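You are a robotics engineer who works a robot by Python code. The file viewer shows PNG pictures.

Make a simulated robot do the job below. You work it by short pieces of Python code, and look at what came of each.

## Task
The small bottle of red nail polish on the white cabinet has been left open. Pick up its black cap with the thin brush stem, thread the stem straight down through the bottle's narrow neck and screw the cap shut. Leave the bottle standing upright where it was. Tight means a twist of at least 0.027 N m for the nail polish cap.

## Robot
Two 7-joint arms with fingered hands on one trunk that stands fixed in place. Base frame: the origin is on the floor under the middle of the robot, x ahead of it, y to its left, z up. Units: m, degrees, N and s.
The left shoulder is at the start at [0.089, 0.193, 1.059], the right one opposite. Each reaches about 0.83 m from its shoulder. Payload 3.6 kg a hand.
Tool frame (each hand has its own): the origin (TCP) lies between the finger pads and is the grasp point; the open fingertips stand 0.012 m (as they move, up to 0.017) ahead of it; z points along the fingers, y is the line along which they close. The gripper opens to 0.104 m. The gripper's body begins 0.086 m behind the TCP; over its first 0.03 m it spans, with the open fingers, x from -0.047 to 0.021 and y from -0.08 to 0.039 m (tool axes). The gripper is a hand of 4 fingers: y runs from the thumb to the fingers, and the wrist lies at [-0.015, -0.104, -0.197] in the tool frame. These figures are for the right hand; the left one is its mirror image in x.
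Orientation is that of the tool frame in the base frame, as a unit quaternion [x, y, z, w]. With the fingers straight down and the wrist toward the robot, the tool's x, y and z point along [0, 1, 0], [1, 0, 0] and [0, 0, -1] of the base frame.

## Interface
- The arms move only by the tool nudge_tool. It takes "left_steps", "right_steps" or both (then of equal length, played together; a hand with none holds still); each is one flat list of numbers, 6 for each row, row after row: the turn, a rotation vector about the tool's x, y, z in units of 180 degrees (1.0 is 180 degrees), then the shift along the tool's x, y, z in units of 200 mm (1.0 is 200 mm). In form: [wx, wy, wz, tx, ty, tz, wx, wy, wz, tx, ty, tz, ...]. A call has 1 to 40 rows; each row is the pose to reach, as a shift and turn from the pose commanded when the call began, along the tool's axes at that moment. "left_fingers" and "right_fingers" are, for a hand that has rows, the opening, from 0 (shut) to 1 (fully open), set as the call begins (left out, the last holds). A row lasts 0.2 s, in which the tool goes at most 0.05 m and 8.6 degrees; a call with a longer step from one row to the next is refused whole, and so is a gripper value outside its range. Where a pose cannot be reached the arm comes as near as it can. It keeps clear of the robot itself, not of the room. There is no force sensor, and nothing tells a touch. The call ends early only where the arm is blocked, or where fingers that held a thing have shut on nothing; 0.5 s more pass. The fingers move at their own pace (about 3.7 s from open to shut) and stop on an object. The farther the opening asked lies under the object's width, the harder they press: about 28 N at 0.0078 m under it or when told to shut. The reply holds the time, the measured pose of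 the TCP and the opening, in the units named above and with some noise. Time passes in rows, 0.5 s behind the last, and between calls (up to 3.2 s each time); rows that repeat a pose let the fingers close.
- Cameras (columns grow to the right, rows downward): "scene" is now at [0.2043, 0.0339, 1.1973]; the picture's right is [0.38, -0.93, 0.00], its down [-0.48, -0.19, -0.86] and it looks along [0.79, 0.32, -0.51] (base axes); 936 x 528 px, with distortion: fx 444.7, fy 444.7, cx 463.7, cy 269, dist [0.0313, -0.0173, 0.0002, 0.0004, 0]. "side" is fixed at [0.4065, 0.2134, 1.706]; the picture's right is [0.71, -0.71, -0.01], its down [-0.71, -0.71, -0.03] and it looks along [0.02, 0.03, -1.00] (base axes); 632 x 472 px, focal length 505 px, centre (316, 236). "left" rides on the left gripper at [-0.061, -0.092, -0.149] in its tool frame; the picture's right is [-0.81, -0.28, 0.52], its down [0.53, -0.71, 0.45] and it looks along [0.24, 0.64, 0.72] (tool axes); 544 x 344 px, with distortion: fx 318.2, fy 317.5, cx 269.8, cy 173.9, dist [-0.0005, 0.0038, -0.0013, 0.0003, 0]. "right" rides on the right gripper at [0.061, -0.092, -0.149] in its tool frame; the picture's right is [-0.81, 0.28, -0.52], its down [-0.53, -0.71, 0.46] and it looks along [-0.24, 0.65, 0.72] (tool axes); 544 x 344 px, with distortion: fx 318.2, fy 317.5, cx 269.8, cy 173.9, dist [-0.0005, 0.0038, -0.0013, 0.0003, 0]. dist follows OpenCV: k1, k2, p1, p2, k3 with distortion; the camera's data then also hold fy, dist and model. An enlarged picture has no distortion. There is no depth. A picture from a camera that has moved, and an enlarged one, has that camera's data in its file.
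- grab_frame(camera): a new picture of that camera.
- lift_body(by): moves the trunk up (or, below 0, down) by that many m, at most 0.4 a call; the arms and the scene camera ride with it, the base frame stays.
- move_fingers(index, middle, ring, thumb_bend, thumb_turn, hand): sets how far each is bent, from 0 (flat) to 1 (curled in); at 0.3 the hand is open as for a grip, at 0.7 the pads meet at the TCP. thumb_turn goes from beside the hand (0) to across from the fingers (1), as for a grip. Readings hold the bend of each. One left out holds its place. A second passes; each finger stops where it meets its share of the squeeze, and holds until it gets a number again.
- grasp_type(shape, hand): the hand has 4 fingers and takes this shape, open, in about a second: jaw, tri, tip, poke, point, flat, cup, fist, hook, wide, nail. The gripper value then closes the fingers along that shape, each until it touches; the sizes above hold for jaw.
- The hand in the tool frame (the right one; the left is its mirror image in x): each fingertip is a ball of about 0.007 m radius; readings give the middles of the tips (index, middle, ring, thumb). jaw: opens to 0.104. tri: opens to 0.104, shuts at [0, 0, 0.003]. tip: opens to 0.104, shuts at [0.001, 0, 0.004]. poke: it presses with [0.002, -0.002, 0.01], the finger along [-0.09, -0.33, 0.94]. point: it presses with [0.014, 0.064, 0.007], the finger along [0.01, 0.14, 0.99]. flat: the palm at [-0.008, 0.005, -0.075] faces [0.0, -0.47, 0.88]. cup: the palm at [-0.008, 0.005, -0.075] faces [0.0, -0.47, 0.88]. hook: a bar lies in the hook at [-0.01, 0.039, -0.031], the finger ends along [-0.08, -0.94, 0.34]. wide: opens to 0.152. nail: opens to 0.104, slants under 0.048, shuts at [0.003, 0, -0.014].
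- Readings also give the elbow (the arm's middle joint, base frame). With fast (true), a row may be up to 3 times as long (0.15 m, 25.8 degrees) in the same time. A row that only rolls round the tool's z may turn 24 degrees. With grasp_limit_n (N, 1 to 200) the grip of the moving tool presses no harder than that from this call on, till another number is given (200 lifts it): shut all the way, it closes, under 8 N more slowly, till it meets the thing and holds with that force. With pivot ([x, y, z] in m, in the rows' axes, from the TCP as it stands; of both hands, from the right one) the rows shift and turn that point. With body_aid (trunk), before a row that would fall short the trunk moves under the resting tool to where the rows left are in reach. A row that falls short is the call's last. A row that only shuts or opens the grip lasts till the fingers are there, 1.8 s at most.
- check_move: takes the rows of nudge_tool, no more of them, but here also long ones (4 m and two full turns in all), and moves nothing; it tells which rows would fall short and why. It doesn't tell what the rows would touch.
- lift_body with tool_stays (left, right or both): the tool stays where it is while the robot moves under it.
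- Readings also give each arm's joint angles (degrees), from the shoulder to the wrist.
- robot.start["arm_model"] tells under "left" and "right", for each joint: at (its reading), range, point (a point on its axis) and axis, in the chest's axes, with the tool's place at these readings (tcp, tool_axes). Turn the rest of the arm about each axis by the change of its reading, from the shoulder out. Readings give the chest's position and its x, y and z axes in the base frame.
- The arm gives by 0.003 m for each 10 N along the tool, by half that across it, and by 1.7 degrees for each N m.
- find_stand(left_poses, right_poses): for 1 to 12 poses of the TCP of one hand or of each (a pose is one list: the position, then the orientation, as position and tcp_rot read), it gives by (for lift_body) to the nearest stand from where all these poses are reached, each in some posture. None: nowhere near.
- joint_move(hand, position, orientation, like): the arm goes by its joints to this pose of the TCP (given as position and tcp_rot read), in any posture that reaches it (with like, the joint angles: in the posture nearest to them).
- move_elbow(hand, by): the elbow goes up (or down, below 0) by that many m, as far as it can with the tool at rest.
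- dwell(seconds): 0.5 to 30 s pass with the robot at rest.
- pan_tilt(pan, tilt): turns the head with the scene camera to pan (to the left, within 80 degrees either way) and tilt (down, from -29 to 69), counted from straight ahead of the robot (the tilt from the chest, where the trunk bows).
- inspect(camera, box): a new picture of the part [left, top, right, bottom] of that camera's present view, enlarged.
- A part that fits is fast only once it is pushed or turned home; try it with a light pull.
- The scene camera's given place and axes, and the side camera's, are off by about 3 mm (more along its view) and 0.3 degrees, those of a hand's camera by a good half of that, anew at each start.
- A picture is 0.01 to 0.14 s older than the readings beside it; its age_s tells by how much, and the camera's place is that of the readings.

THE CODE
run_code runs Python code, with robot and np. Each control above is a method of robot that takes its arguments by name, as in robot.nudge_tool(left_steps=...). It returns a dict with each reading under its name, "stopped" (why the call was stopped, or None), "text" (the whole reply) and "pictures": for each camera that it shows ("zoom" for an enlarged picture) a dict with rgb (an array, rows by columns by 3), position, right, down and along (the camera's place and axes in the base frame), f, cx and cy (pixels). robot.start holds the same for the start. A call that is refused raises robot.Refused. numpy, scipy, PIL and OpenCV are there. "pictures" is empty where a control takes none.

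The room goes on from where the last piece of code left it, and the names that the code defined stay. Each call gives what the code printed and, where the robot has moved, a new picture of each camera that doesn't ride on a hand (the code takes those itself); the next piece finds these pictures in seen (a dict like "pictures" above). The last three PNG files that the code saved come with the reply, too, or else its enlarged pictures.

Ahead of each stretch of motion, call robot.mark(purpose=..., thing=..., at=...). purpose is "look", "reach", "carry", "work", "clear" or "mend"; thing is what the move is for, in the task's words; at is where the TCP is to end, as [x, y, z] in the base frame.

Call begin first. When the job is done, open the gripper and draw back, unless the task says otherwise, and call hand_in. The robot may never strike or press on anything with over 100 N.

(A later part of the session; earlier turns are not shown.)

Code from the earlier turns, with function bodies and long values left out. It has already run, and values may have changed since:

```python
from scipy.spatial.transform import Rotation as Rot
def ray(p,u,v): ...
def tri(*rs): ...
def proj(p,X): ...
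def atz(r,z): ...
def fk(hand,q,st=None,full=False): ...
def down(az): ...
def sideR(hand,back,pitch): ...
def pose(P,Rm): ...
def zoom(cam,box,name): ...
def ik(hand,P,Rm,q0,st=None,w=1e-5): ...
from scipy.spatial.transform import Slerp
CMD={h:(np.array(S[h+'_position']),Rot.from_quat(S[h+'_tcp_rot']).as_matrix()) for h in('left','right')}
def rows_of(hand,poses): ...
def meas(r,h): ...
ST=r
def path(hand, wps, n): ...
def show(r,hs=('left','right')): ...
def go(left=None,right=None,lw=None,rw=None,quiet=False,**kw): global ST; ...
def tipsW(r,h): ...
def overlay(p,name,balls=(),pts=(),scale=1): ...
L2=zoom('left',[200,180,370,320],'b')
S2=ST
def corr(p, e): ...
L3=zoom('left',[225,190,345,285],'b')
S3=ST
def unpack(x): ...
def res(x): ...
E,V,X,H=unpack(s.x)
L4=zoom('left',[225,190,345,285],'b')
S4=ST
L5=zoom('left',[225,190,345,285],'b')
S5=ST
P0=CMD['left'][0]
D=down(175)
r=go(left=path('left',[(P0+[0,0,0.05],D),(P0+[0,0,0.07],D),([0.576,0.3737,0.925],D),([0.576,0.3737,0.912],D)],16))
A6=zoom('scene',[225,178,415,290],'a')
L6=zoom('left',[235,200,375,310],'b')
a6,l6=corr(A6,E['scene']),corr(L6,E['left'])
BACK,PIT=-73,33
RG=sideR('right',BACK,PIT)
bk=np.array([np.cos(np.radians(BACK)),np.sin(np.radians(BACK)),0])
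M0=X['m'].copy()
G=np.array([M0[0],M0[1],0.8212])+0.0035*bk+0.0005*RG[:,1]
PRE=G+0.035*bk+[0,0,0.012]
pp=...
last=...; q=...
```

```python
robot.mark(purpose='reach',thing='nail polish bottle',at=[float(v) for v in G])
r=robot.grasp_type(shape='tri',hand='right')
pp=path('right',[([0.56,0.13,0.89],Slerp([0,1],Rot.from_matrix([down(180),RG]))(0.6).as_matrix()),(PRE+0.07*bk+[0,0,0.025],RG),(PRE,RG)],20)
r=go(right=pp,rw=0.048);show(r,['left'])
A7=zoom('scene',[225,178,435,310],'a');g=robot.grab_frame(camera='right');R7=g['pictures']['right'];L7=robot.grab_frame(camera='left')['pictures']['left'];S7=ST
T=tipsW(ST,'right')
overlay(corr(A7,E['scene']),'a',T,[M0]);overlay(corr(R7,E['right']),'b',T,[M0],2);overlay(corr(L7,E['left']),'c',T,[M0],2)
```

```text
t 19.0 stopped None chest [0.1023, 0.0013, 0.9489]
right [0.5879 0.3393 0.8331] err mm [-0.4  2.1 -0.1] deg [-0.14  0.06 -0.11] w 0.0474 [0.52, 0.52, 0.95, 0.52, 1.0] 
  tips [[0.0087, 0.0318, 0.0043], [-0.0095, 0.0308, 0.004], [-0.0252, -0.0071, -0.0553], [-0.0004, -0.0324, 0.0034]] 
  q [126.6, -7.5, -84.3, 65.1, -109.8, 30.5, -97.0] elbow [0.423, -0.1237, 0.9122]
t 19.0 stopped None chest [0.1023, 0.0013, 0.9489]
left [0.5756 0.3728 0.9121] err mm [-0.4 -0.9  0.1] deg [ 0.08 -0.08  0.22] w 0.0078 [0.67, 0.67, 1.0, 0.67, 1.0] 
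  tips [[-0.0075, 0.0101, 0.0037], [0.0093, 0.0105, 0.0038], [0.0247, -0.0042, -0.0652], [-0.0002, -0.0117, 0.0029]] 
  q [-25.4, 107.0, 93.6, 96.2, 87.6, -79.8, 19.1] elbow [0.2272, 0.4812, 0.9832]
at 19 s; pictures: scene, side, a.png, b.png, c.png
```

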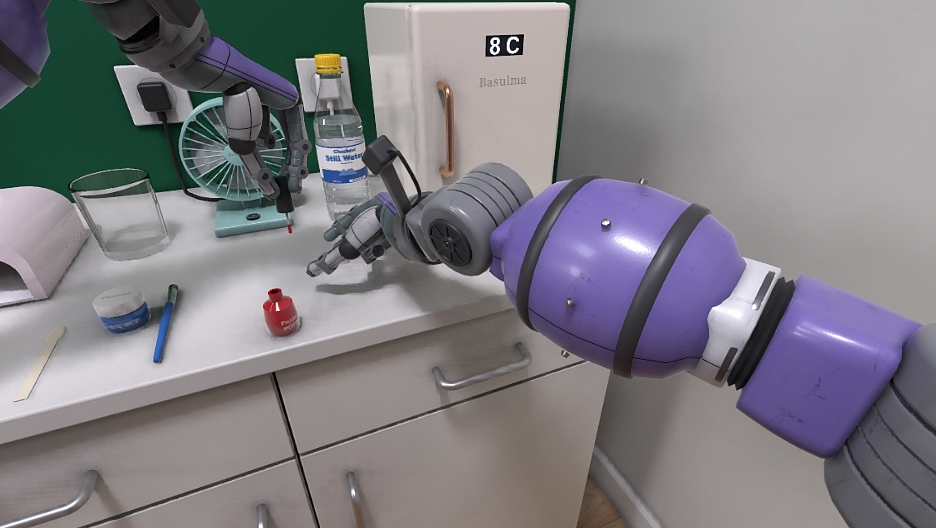

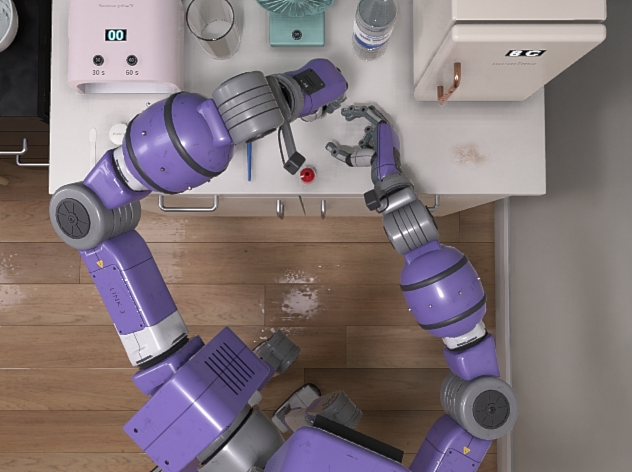

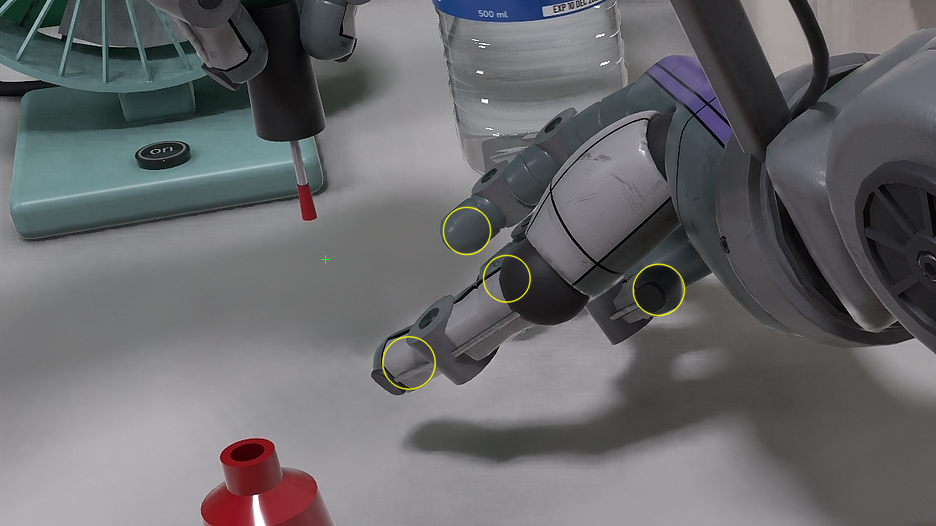

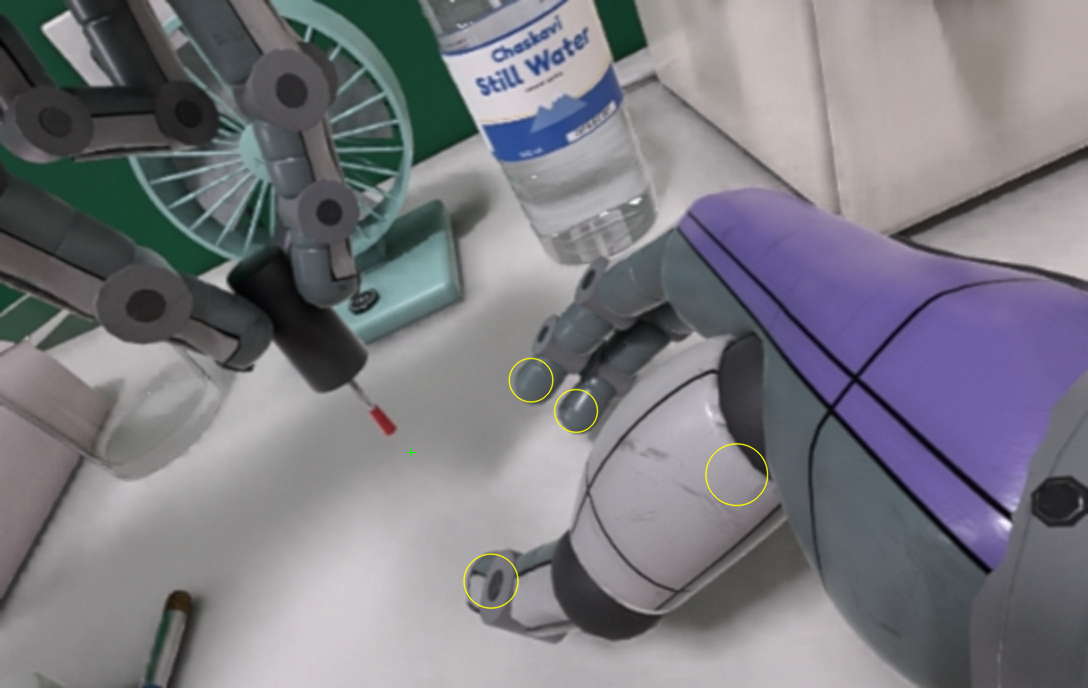

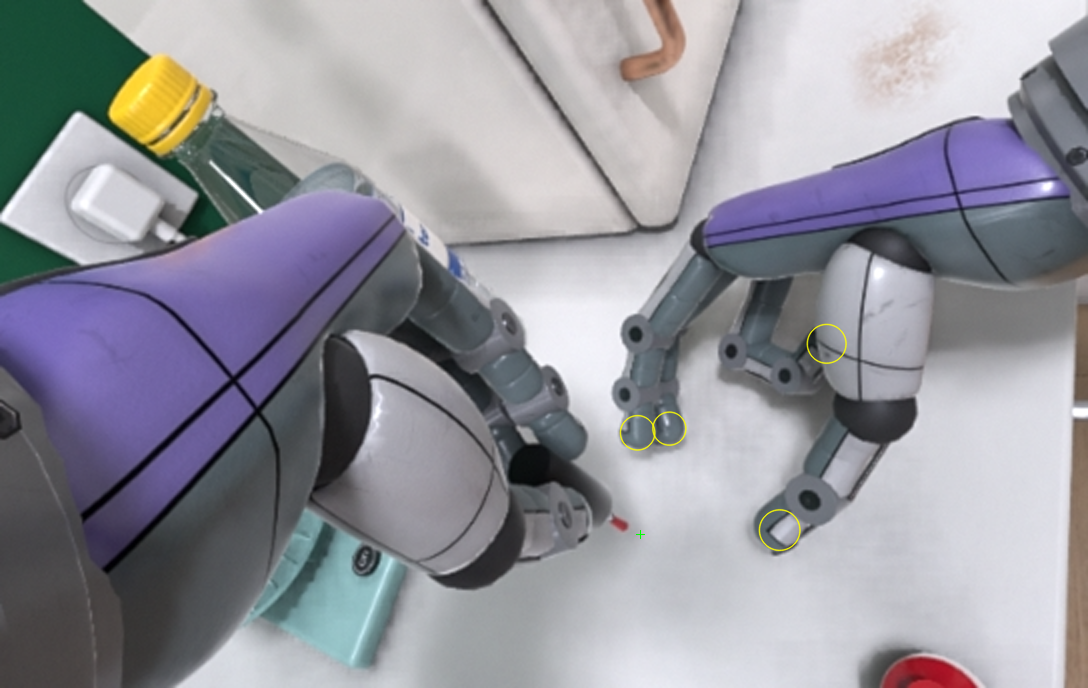

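```python
A8=zoom('scene',[215,272,355,351],'a');B8=zoom('side',[265,135,365,210],'b');L8=zoom('left',[235,200,375,310],'c');overlay(L8,'c',scale=2)
print(ST['text'])
```

```text
time: 19.0
left_position: [0.5756, 0.3728, 0.9121]
left_tcp_rot: [0.736, 0.677, 0.001, 0.0]
left_grip_width: 0.0078
left_shape: tri
left_bend: [0.67, 0.67, 1.0, 0.67, 1.0]
left_fingertips: [[-0.0075, 0.0101, 0.0037], [0.0093, 0.0105, 0.0038], [0.0247, -0.0042, -0.0652], [-0.0002, -0.0117, 0.0029]]
left_joint angles: [-25.4, 107.0, 93.6, 96.2, 87.6, -79.8, 19.1]
left_elbow: [0.2272, 0.4812, 0.9832]
right_position: [0.5879, 0.3393, 0.8331]
right_tcp_rot: [0.524, 0.706, 0.283, -0.383]
right_grip_width: 0.0474
right_shape: tri
right_bend: [0.52, 0.52, 0.95, 0.52, 1.0]
right_fingertips: [[0.0087, 0.0318, 0.0043], [-0.0095, 0.0308, 0.004], [-0.0252, -0.0071, -0.0553], [-0.0004, -0.0324, 0.0034]]
right_joint angles: [126.6, -7.5, -84.3, 65.1, -109.8, 30.5, -97.0]
right_elbow: [0.423, -0.1237, 0.9122]
right joints allow a turn about the tool's z of: [40.0, -10.0]
trunk travel left (down, up): [-0.167, 0.369]
chest position: [0.1023, 0.0013, 0.9489]
chest axes: [[0.751, 0.0, -0.6603], [0.0, 1.0, 0.0], [0.6603, 0.0, 0.751]]
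head pan, tilt: [22.0, 31.0]
at 19 s; pictures: a.png, b.png, c.png
```

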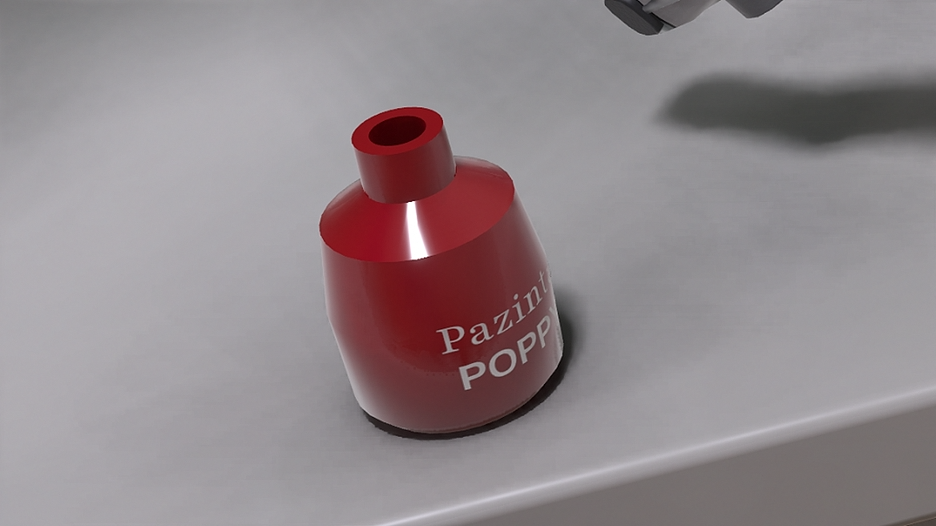

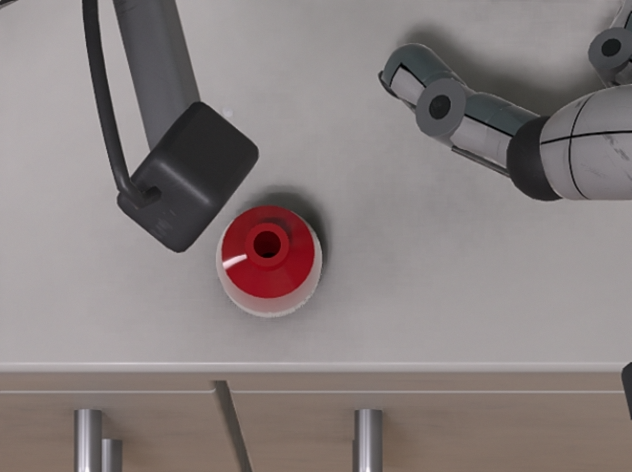

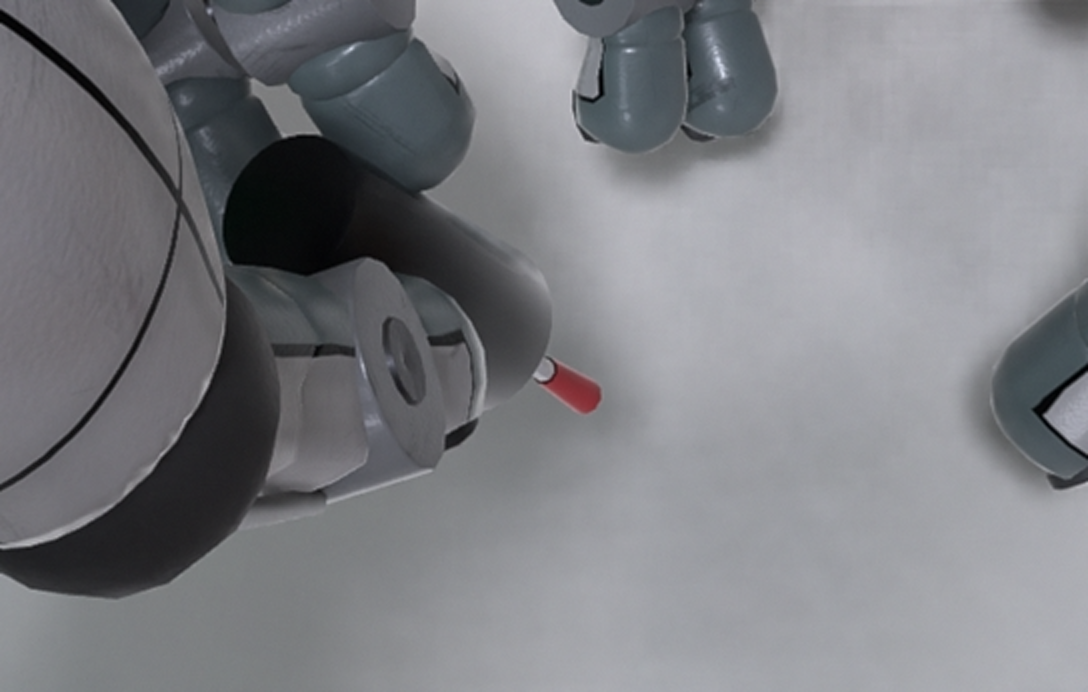

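```python
a8,b8=corr(A8,E['scene']),corr(B8,E['side'])
M1,er=tri(ray(a8,397.5,130.5),ray(b8,267,244));print(M1,er,atz(ray(a8,397.5,130.5),M0[2]),atz(ray(b8,267,244),M0[2]),'moved',np.linalg.norm((M1-M0)[:2]))
G1=np.array([M1[0],M1[1],0.8212])+0.0035*bk+0.0005*RG[:,1]
PRE1=G1+0.022*bk+[0,0,0.006]
CMD['right']=(CMD['right'][0]+[-0.0002,0.0012,0],RG)
P0=CMD['right'][0]
pp=path('right',[(P0+0.065*bk+[-0.01,0,0.004],RG),(PRE1+0.06*bk+[0,0,0.008],RG),(PRE1,RG)],14)
for P,Rm in pp:
    ts=[P+Rm@np.array(t) for t in ST['right_fingertips']+[[0,-0.047,-0.02]]]
    print(P,[round(float(np.linalg.norm((t-M1)[:2])-0.0225),3) for t in ts])
print(robot.check_move(right_steps=rows_of('right',pp+[(G1,RG),(G+[0,0,0.004],RG)]))['text'])
print(ik('right',G1,RG,ST['right_joint angles'],ST))
```

```text
[0.4915 0.3251 0.8443] [7.784775659899622e-05, 7.784775659899961e-05] [0.4915 0.325  0.8443] [0.4914 0.3251 0.8443] moved 0.09808029164450116
[0.5884 0.3361 0.8333] [0.106, 0.106, 0.096, 0.043, 0.037]
[0.5888 0.3294 0.8338] [0.105, 0.105, 0.099, 0.043, 0.04]
[0.588  0.3192 0.8343] [0.103, 0.104, 0.103, 0.044, 0.044]
[0.5847 0.3068 0.8348] [0.099, 0.101, 0.107, 0.044, 0.049]
[0.5777 0.294  0.8352] [0.093, 0.096, 0.11, 0.044, 0.054]
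[0.5671 0.2828 0.8351] [0.084, 0.089, 0.111, 0.043, 0.058]
[0.5537 0.2748 0.8347] [0.074, 0.079, 0.109, 0.042, 0.061]
[0.5393 0.2712 0.8338] [0.062, 0.068, 0.105, 0.04, 0.061]
[0.5259 0.2724 0.8326] [0.049, 0.056, 0.098, 0.037, 0.06]
[0.515  0.2776 0.8311] [0.037, 0.044, 0.09, 0.033, 0.057]
[0.5072 0.2852 0.8296] [0.027, 0.034, 0.08, 0.027, 0.051]
[0.5025 0.2929 0.8283] [0.019, 0.025, 0.072, 0.022, 0.046]
[0.5001 0.2987 0.8275] [0.015, 0.021, 0.066, 0.018, 0.042]
[0.4994 0.3008 0.8272] [0.014, 0.019, 0.063, 0.017, 0.04]
every row is in reach
right fingertips at the last pose, as now bent (base frame): [[0.606, 0.387, 0.831], [0.609, 0.377, 0.816], [0.59, 0.31, 0.835], [0.547, 0.363, 0.824]]
(array([ 117.7229,   -0.6334,  -79.5594,   93.1349, -137.5746,   44.7654,
        -73.4211]), np.float64(1.913631865895755e-06), np.float64(0.0010997069050851886))
at 19 s; pictures: scene, side
```

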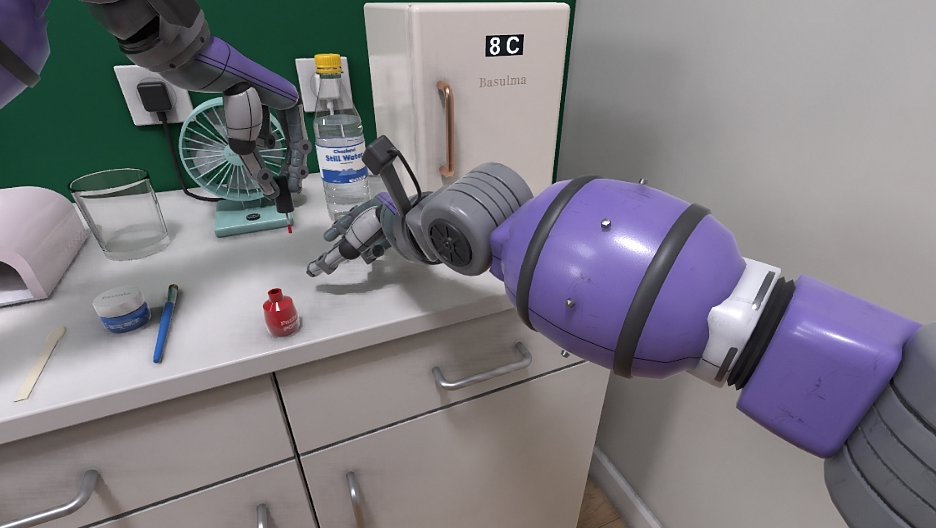

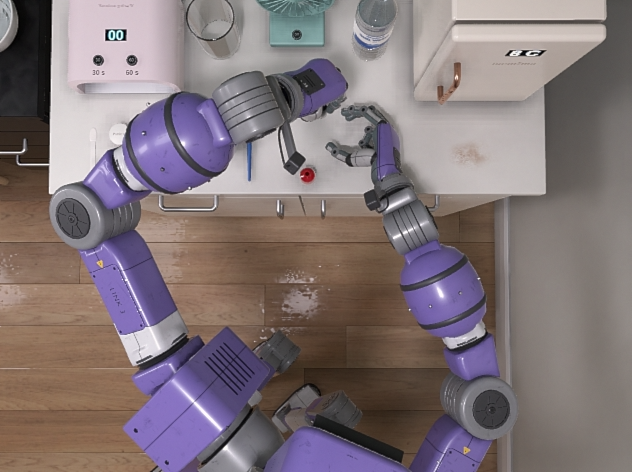

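```python
robot.mark(purpose='mend',thing='nail polish bottle',at=[float(v) for v in G1])
PRE1=G1+0.012*bk+[0,0,0.004]
pp=path('right',[(P0+0.05*bk+[-0.015,0,0.002],RG),(PRE1+0.06*bk+[0,0,0.008],RG),(PRE1,RG)],14)
r=go(right=pp)
A9=zoom('scene',[215,262,385,358],'a');B9=zoom('side',[265,135,365,210],'b');R9=zoom('right',[170,150,370,320],'c');S9=ST
T=tipsW(ST,'right')
overlay(corr(A9,E['scene']),'a',T,[M1]);overlay(corr(B9,E['side']),'b',T,[M1],1.5);overlay(corr(R9,E['right']),'c',T,[M1],2)
```

```text
t 22.1 stopped None chest [0.1025, 0.0013, 0.9486]
right [0.4976 0.3094 0.8231] err mm [ 1.1 -1.  -2.1] deg [-0.22  0.12 -0.07] w 0.0474 [0.52, 0.52, 0.95, 0.52, 1.0] 
  tips [[0.0087, 0.0318, 0.0043], [-0.0095, 0.0308, 0.004], [-0.0252, -0.0071, -0.0553], [-0.0004, -0.0324, 0.0034]] 
  q [123.7, 2.1, -84.9, 94.7, -135.8, 40.9, -67.7] elbow [0.4265, -0.1784, 0.8947]
at 22 s; pictures: scene, side, a.png, b.png, c.png
```

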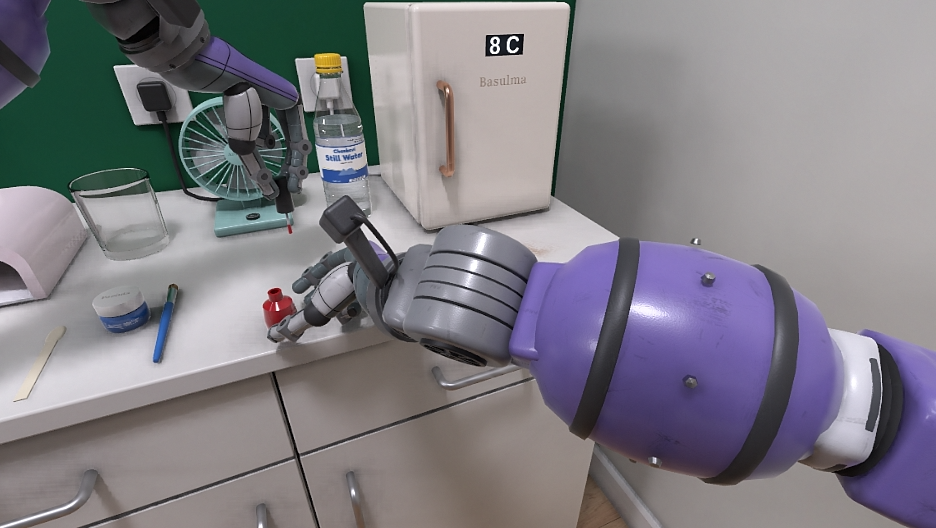

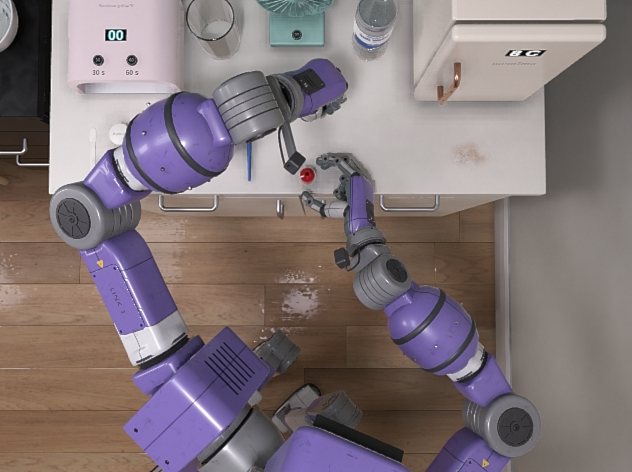

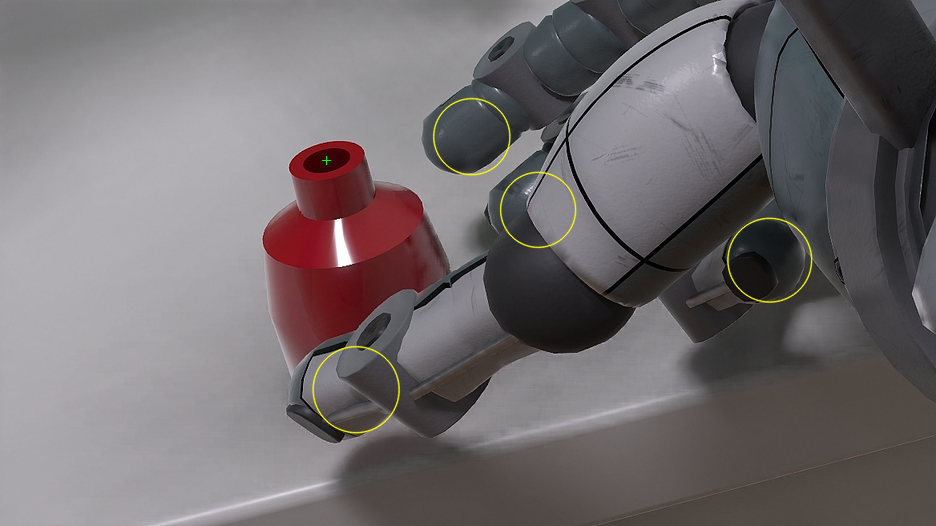

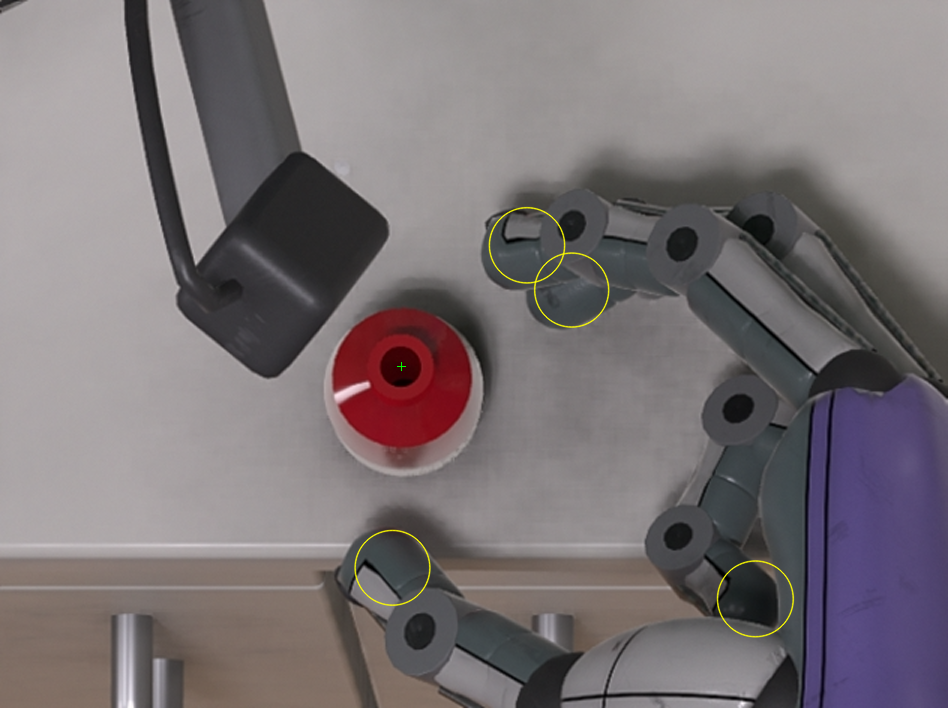

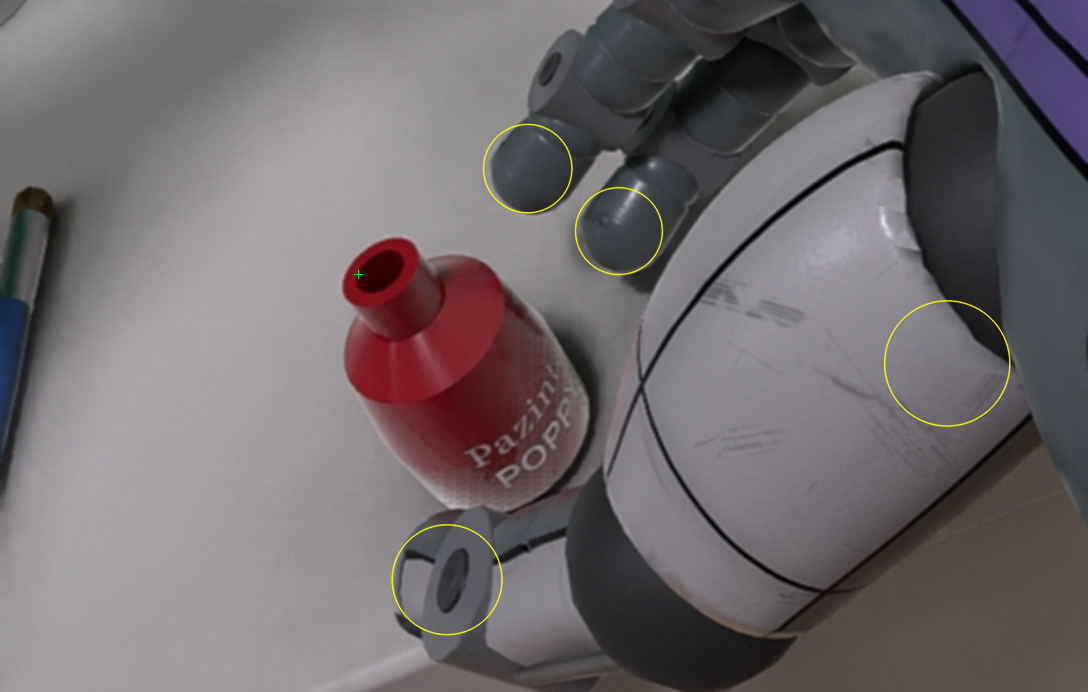

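```python
G1=G1+0.0005*bk+[0,0,0.0007]
r=go(right=path('right',[(G1,RG)],4),rw=0.040)
r=go(right=[CMD['right']],rw=0.0,grasp_limit_n=7.5)
A10=zoom('scene',[215,262,385,358],'a');B10=zoom('side',[265,135,365,210],'b');R10=zoom('right',[170,150,370,320],'c');S10=ST
overlay(corr(A10,E['scene']),'a',[],[M1]);overlay(corr(B10,E['side']),'b',[],[M1],1.5);overlay(corr(R10,E['right']),'c',[],[M1],2)
```

```text
t 23.2 stopped None chest [0.1024, 0.0013, 0.9486]
right [0.4939 0.3193 0.821 ] err mm [ 0.8 -2.1 -0.9] deg [-0.22  0.12 -0.07] w 0.0406 [0.55, 0.54, 0.95, 0.53, 1.0] 
  tips [[0.0067, 0.0268, 0.0046], [-0.0089, 0.0262, 0.0037], [-0.0247, -0.0059, -0.0546], [0.0008, -0.0285, 0.0028]] 
  q [123.2, 0.1, -85.0, 93.1, -136.9, 41.1, -67.3] elbow [0.4269, -0.1664, 0.8948]
t 24.9 stopped None chest [0.1024, 0.0013, 0.9486]
right [0.4938 0.3191 0.8211] err mm [ 0.7 -2.3 -0.8] deg [-0.22  0.12 -0.07] w 0.0231 [0.62, 0.63, 0.98, 0.59, 1.0] 
  tips [[0.0097, 0.0166, 0.0038], [-0.0084, 0.0178, 0.0028], [-0.0255, -0.0065, -0.0601], [0.0005, -0.0219, 0.0026]] 
  q [123.2, 0.1, -85.0, 93.1, -136.8, 41.1, -67.3] elbow [0.4269, -0.1664, 0.8948]
at 25 s; pictures: scene, side, a.png, b.png, c.png
```

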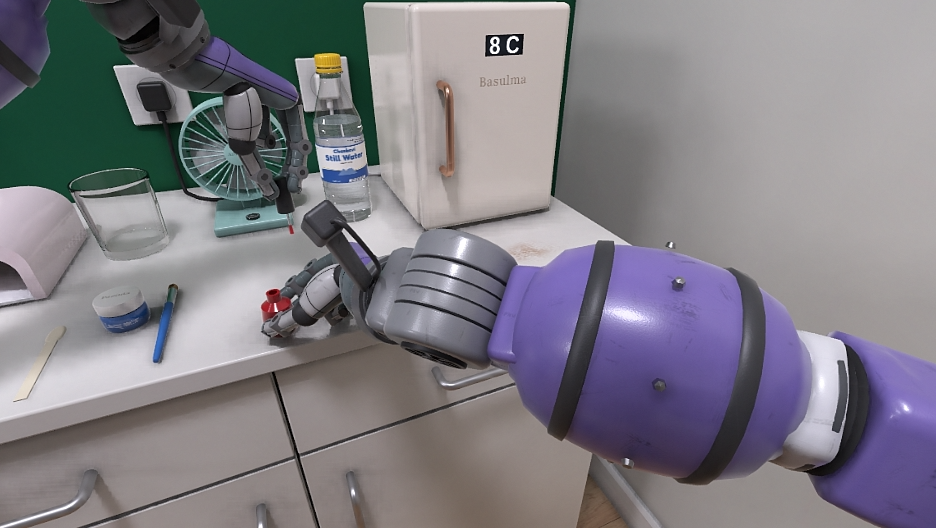

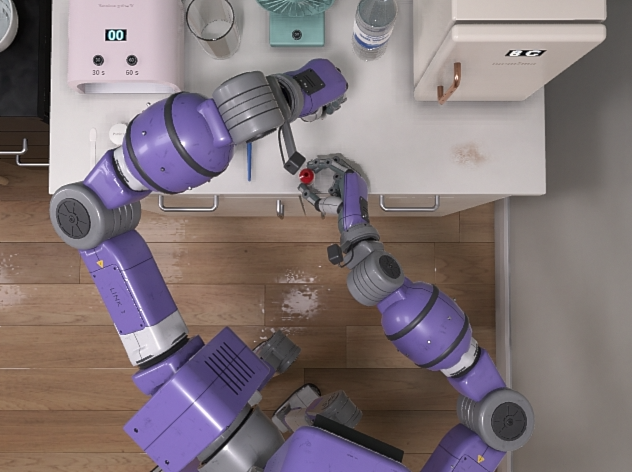

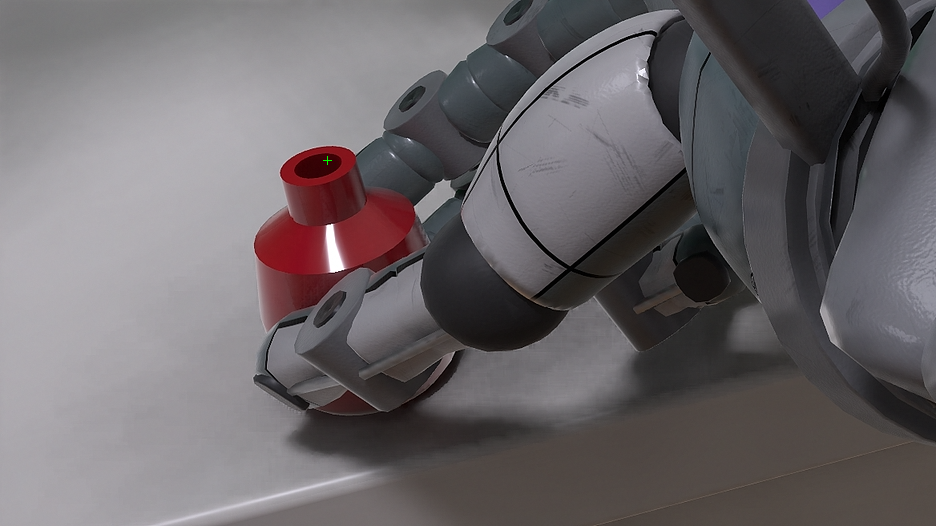

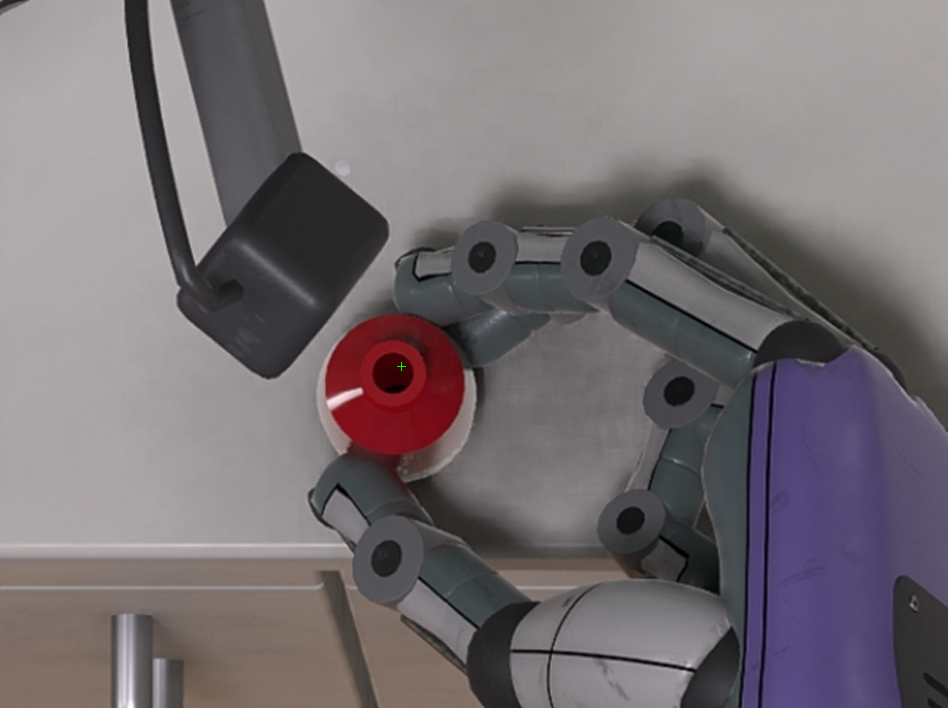

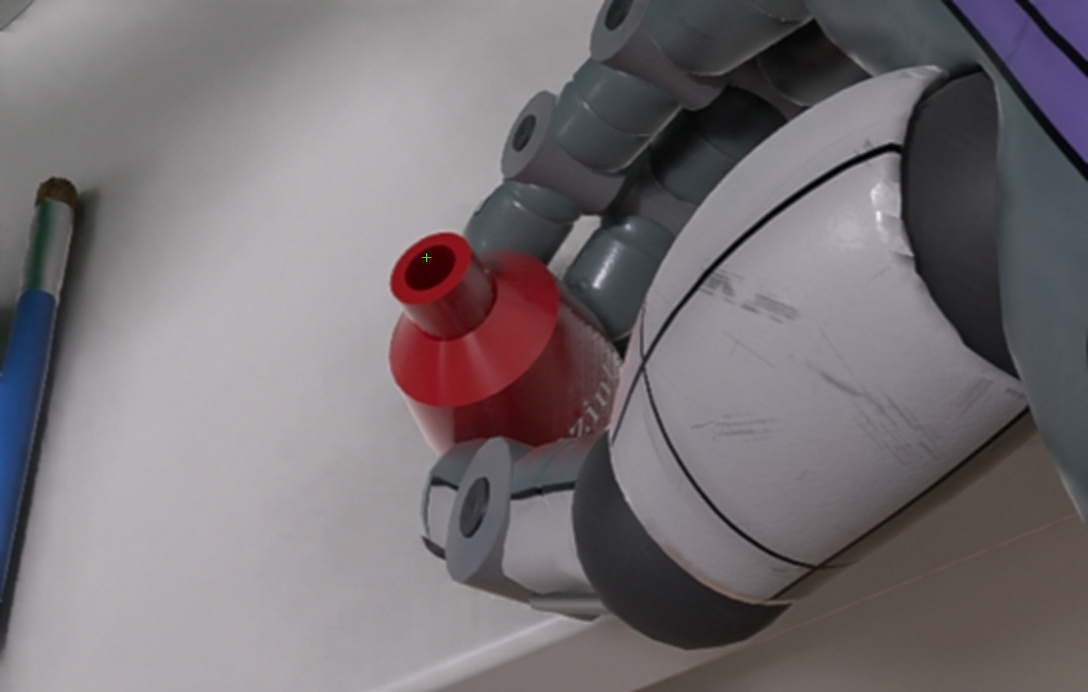

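```python
M1g=tri(ray(corr(A10,E['scene']),317.5,165.5),ray(corr(B10,E['side']),393.5/1.5,373/1.5));print(M1g)
L10=zoom('left',[235,200,375,310],'c');overlay(L10,'c',scale=2)
A11=zoom('scene',[215,165,365,250],'a');show(ST,['left'])
```

```text
(array([0.4895, 0.3251, 0.8444]), [7.648152771643231e-05, 7.64815277164284e-05])
t 24.9 stopped None chest [0.1024, 0.0013, 0.9486]
left [0.5756 0.3729 0.912 ] err mm [-0.4 -0.8  0. ] deg [ 0.08 -0.08  0.22] w 0.0067 [0.68, 0.67, 1.0, 0.67, 1.0] 
  tips [[-0.0088, 0.0088, 0.0037], [0.0076, 0.0107, 0.0033], [0.0245, -0.0046, -0.0638], [-0.0004, -0.013, 0.0026]] 
  q [-25.4, 107.0, 93.6, 96.2, 87.6, -79.9, 19.1] elbow [0.2281, 0.4846, 0.9827]
at 25 s; pictures: c.png, a.png
```

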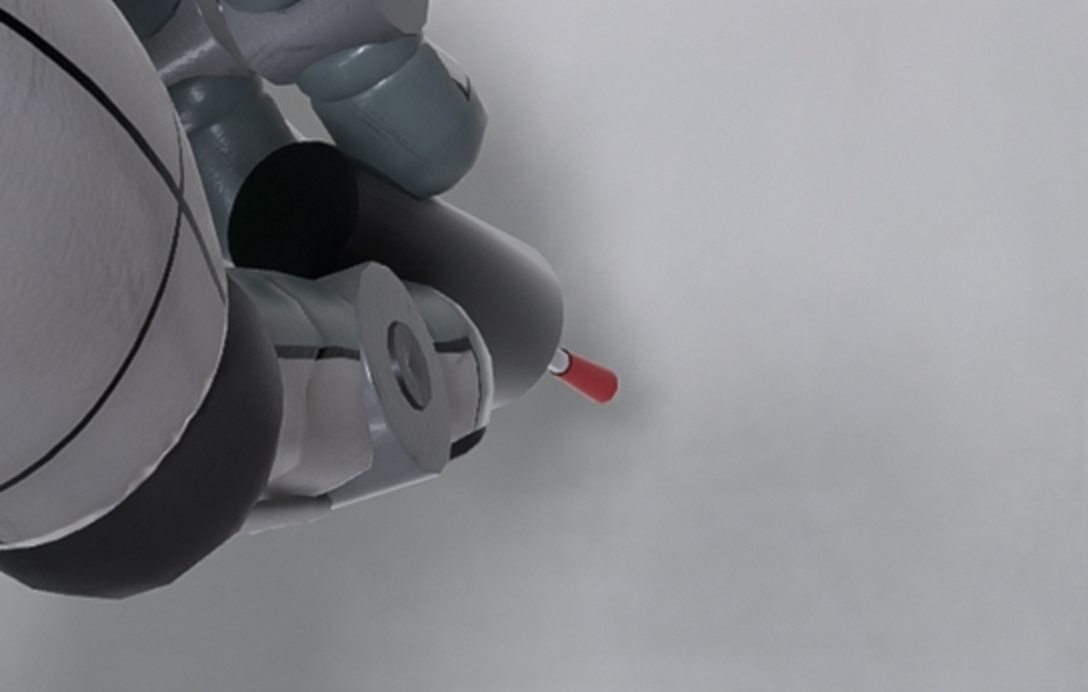

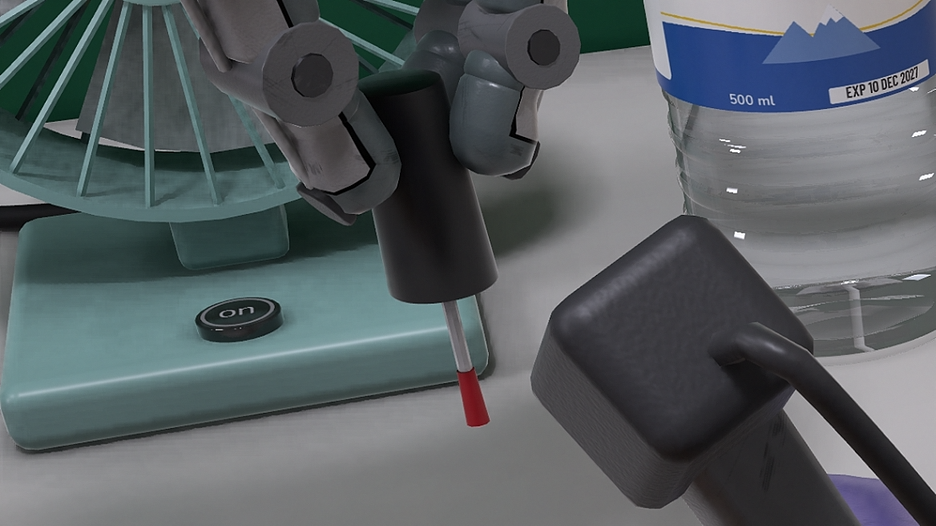

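```python
G2=G1+np.r_[(M0-M1g[0])[:2],-0.0003]
robot.mark(purpose='mend',thing='nail polish bottle',at=[float(v) for v in G2])
r=go(right=path('right',[(G1+[0,0,0.008],RG),(G1+[0,0,0.007],RG),(G2+[0,0,0.006],RG),(G2+[0,0,0.005],RG),(G2,RG)],15))
show(ST,['left'])
def look(tag=None):
    global Az,Lz,Rz
    Az=corr(zoom('scene',[190,168,410,292],'a'),E['scene']);Lz=corr(zoom('left',[235,200,375,310],'b'),E['left']);Rz=corr(zoom('right',[100,90,330,290],'c'),E['right'])
    overlay(Az,'a',scale=1.5);overlay(Lz,'b',scale=2);overlay(Rz,'c',scale=2)
look()
```

```text
t 28.4 stopped None chest [0.1025, 0.0013, 0.9485]
right [0.5808 0.3675 0.8208] err mm [ 0.7 -2.6 -0.8] deg [-0.22  0.12 -0.07] w 0.0243 [0.62, 0.63, 1.0, 0.59, 1.0] 
  tips [[0.0097, 0.0166, 0.0038], [-0.0099, 0.0164, 0.0026], [-0.0247, -0.0048, -0.0663], [0.0005, -0.0219, 0.0026]] 
  q [127.6, -13.3, -87.9, 58.8, -108.4, 27.5, -96.0] elbow [0.4153, -0.0889, 0.9172]
t 28.4 stopped None chest [0.1025, 0.0013, 0.9485]
left [0.5757 0.3729 0.912 ] err mm [-0.3 -0.8  0. ] deg [ 0.08 -0.08  0.22] w 0.0052 [0.68, 0.67, 1.0, 0.68, 1.0] 
  tips [[-0.0088, 0.0088, 0.0037], [0.0092, 0.0113, 0.0034], [0.0245, -0.0046, -0.0638], [0.0001, -0.0132, 0.0045]] 
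  q [-25.4, 107.0, 93.6, 96.2, 87.6, -79.9, 19.1] elbow [0.2281, 0.4846, 0.9827]
at 28 s; pictures: scene, side, a.png, b.png, c.png
```

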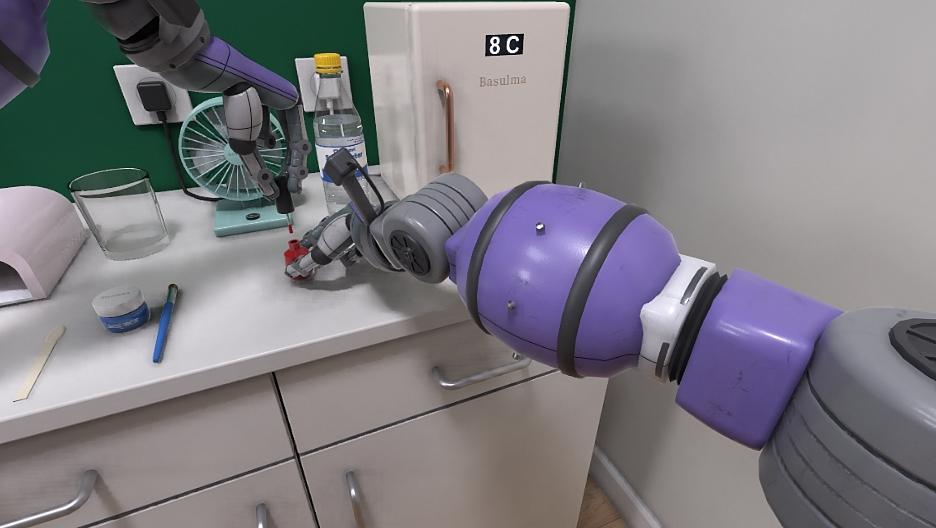

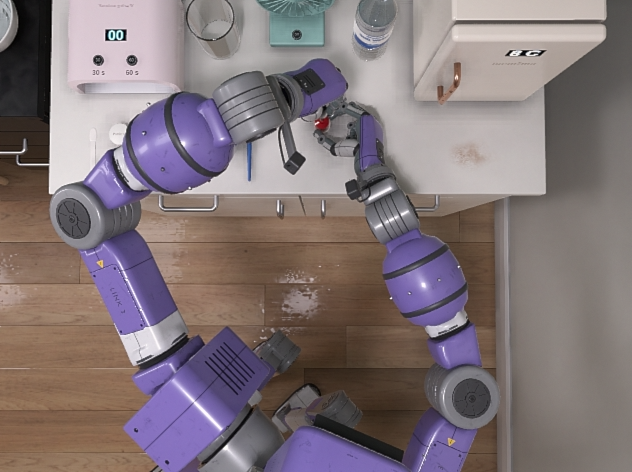

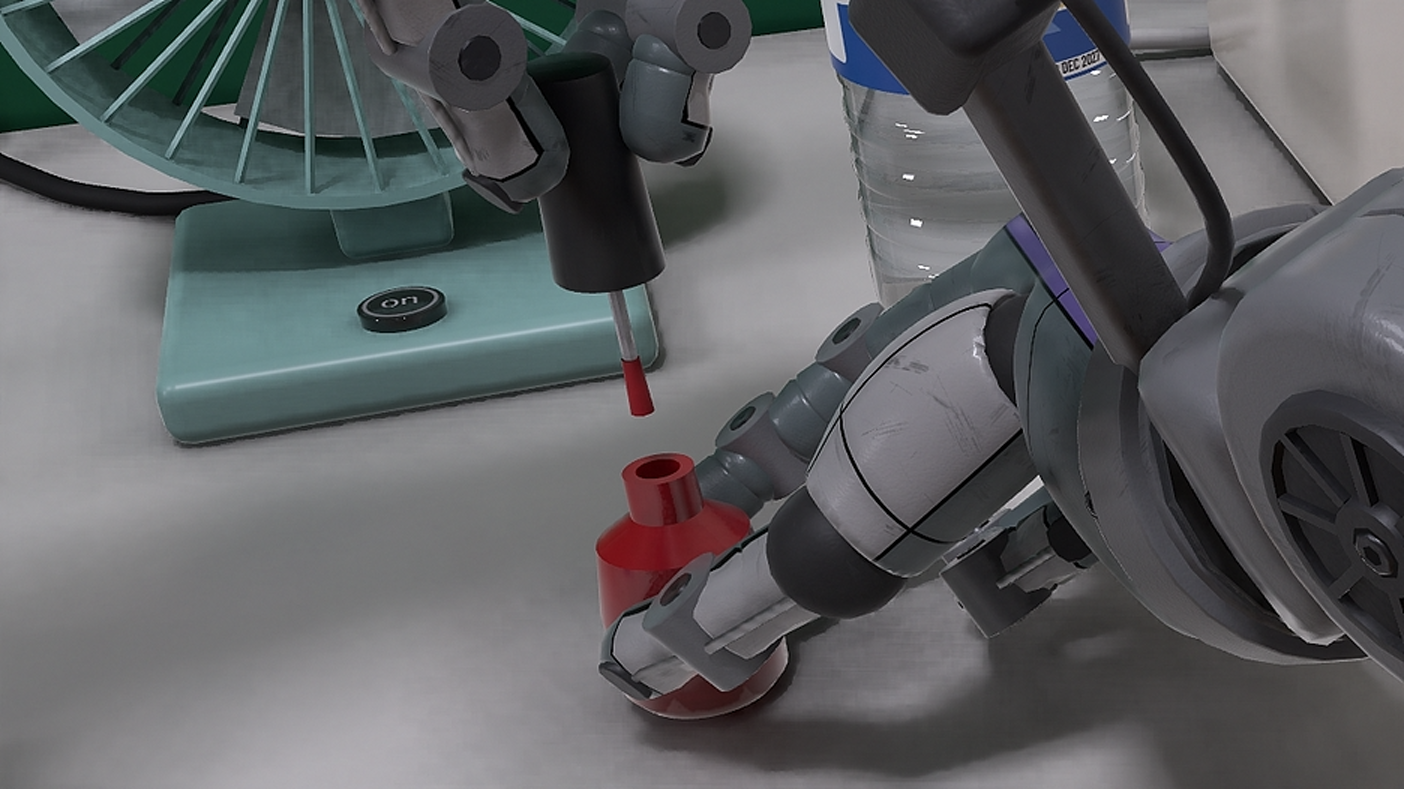

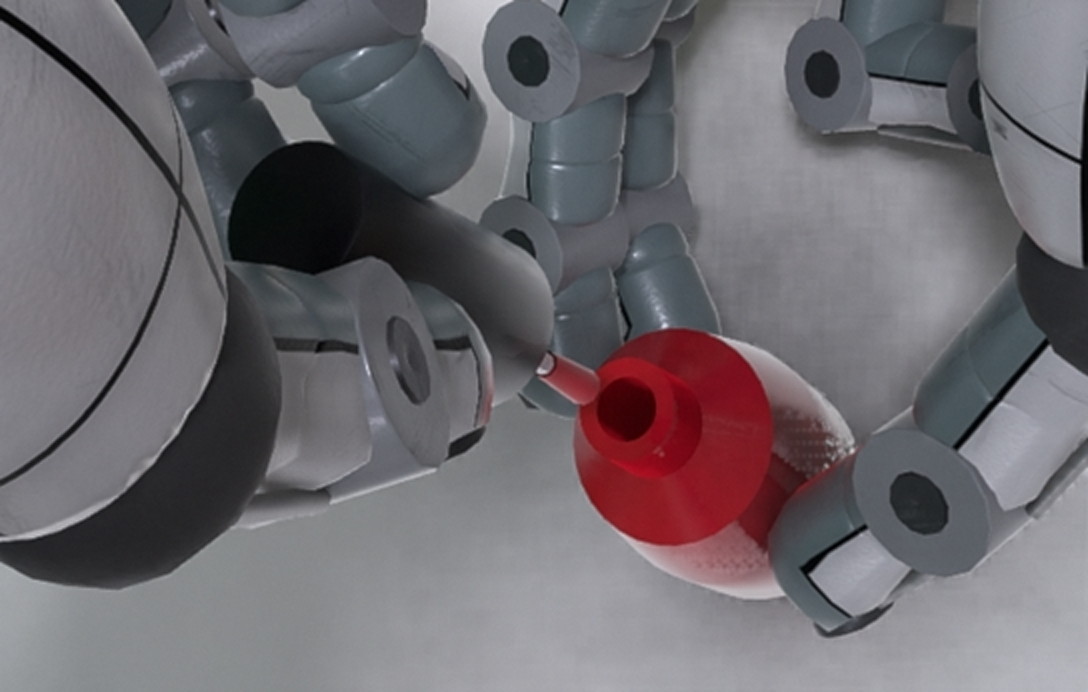

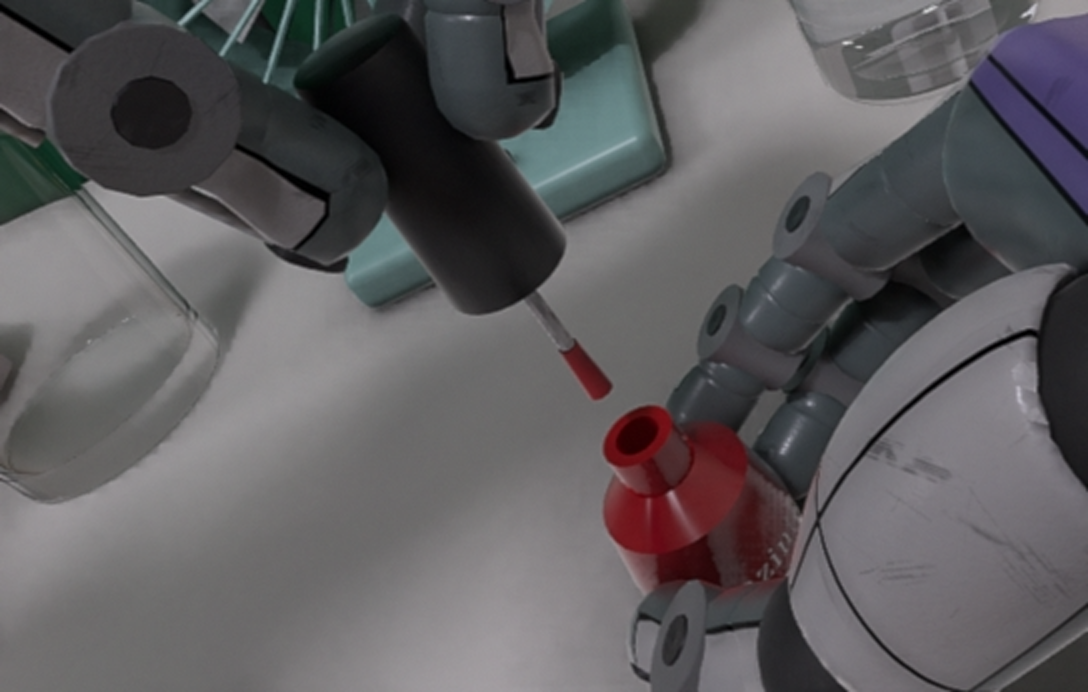

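```python
def rel(pts,ref='m'):
    cs=[(Az,1.5),(Lz,2),(Rz,2)]
    rs={k:[None if uv is None else ray(p,(uv[0]+.5)/s-.5,(uv[1]+.5)/s-.5) for (p,s),uv in zip(cs,v)] for k,v in pts.items()}
    Mx,e=tri(*[x for x in rs[ref] if x]);print(ref,Mx,np.round(e,4))
    sh=[np.zeros(3) if x is None else (Mx-x[0])-x[1]*((Mx-x[0])@x[1]) for x in rs[ref]];out={}
    for k,v in rs.items():
        Y,e=tri(*[(x[0]+s,x[1]) for x,s in zip(v,sh) if x]);out[k]=Y;print(k,((Y-Mx)*1e3).round(1),(np.array(e)*1e3).round(1))
    return out,sh
o,sh=rel({'m':[(658,467.5),(626,409),(637,436)],'tip':[(642,411),(585,389),(602.5,391.5)],'bt':[(631,359),(547,365),(568,347)],'top':[(568,68),(295,211),(350,55)],'cb':[(609,272),None,(507,267)],'sh':[(673,535),(673,436),(675,487)]})
ax=o['top']-o['tip'];print(np.linalg.norm(ax),np.degrees(ax[:2]/ax[2]))
```

```text
m [0.578  0.3745 0.8445] [0.0012 0.0004 0.0011]
m [ 0.  0. -0.] [0. 0. 0.]
tip [-0.3  0.3 11. ] [0.1 0.1 0.2]
bt [-0.4  0.2 21.2] [0.1 0.  0.1]
top [-0.4 -0.1 73. ] [0.3 0.2 0.4]
cb [-0.1  1.1 37.1] [0.2 0.2]
sh [ -0.1  -0.2 -13.4] [0.1 0.  0.1]
0.06198995748663037 [-0.1747 -0.4062]
at 28 s; pictures: none, as the robot has not moved
```

```python
robot.mark(purpose='carry',thing='black cap',at=[0.5763,0.3734,0.867])
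P0=CMD['left'][0]
r=go(left=path('left',[(P0+[0.0003,-0.0003,-0.0095],D)],4))
look()
```

```text
t 29.6 stopped None chest [0.1026, 0.0013, 0.9485]
left [0.576  0.3721 0.9042] err mm [-0.3 -1.3  1.7] deg [ 0.16 -0.01  0.22] w 0.0068 [0.68, 0.67, 1.0, 0.67, 1.0] 
  tips [[-0.0088, 0.0088, 0.0037], [0.0092, 0.0113, 0.0034], [0.0254, -0.0039, -0.0647], [0.0007, -0.0139, 0.0029]] 
  q [-26.0, 106.4, 92.9, 97.1, 87.3, -78.7, 19.4] elbow [0.2265, 0.4845, 0.9814]
at 30 s; pictures: scene, side, a.png, b.png, c.png
```

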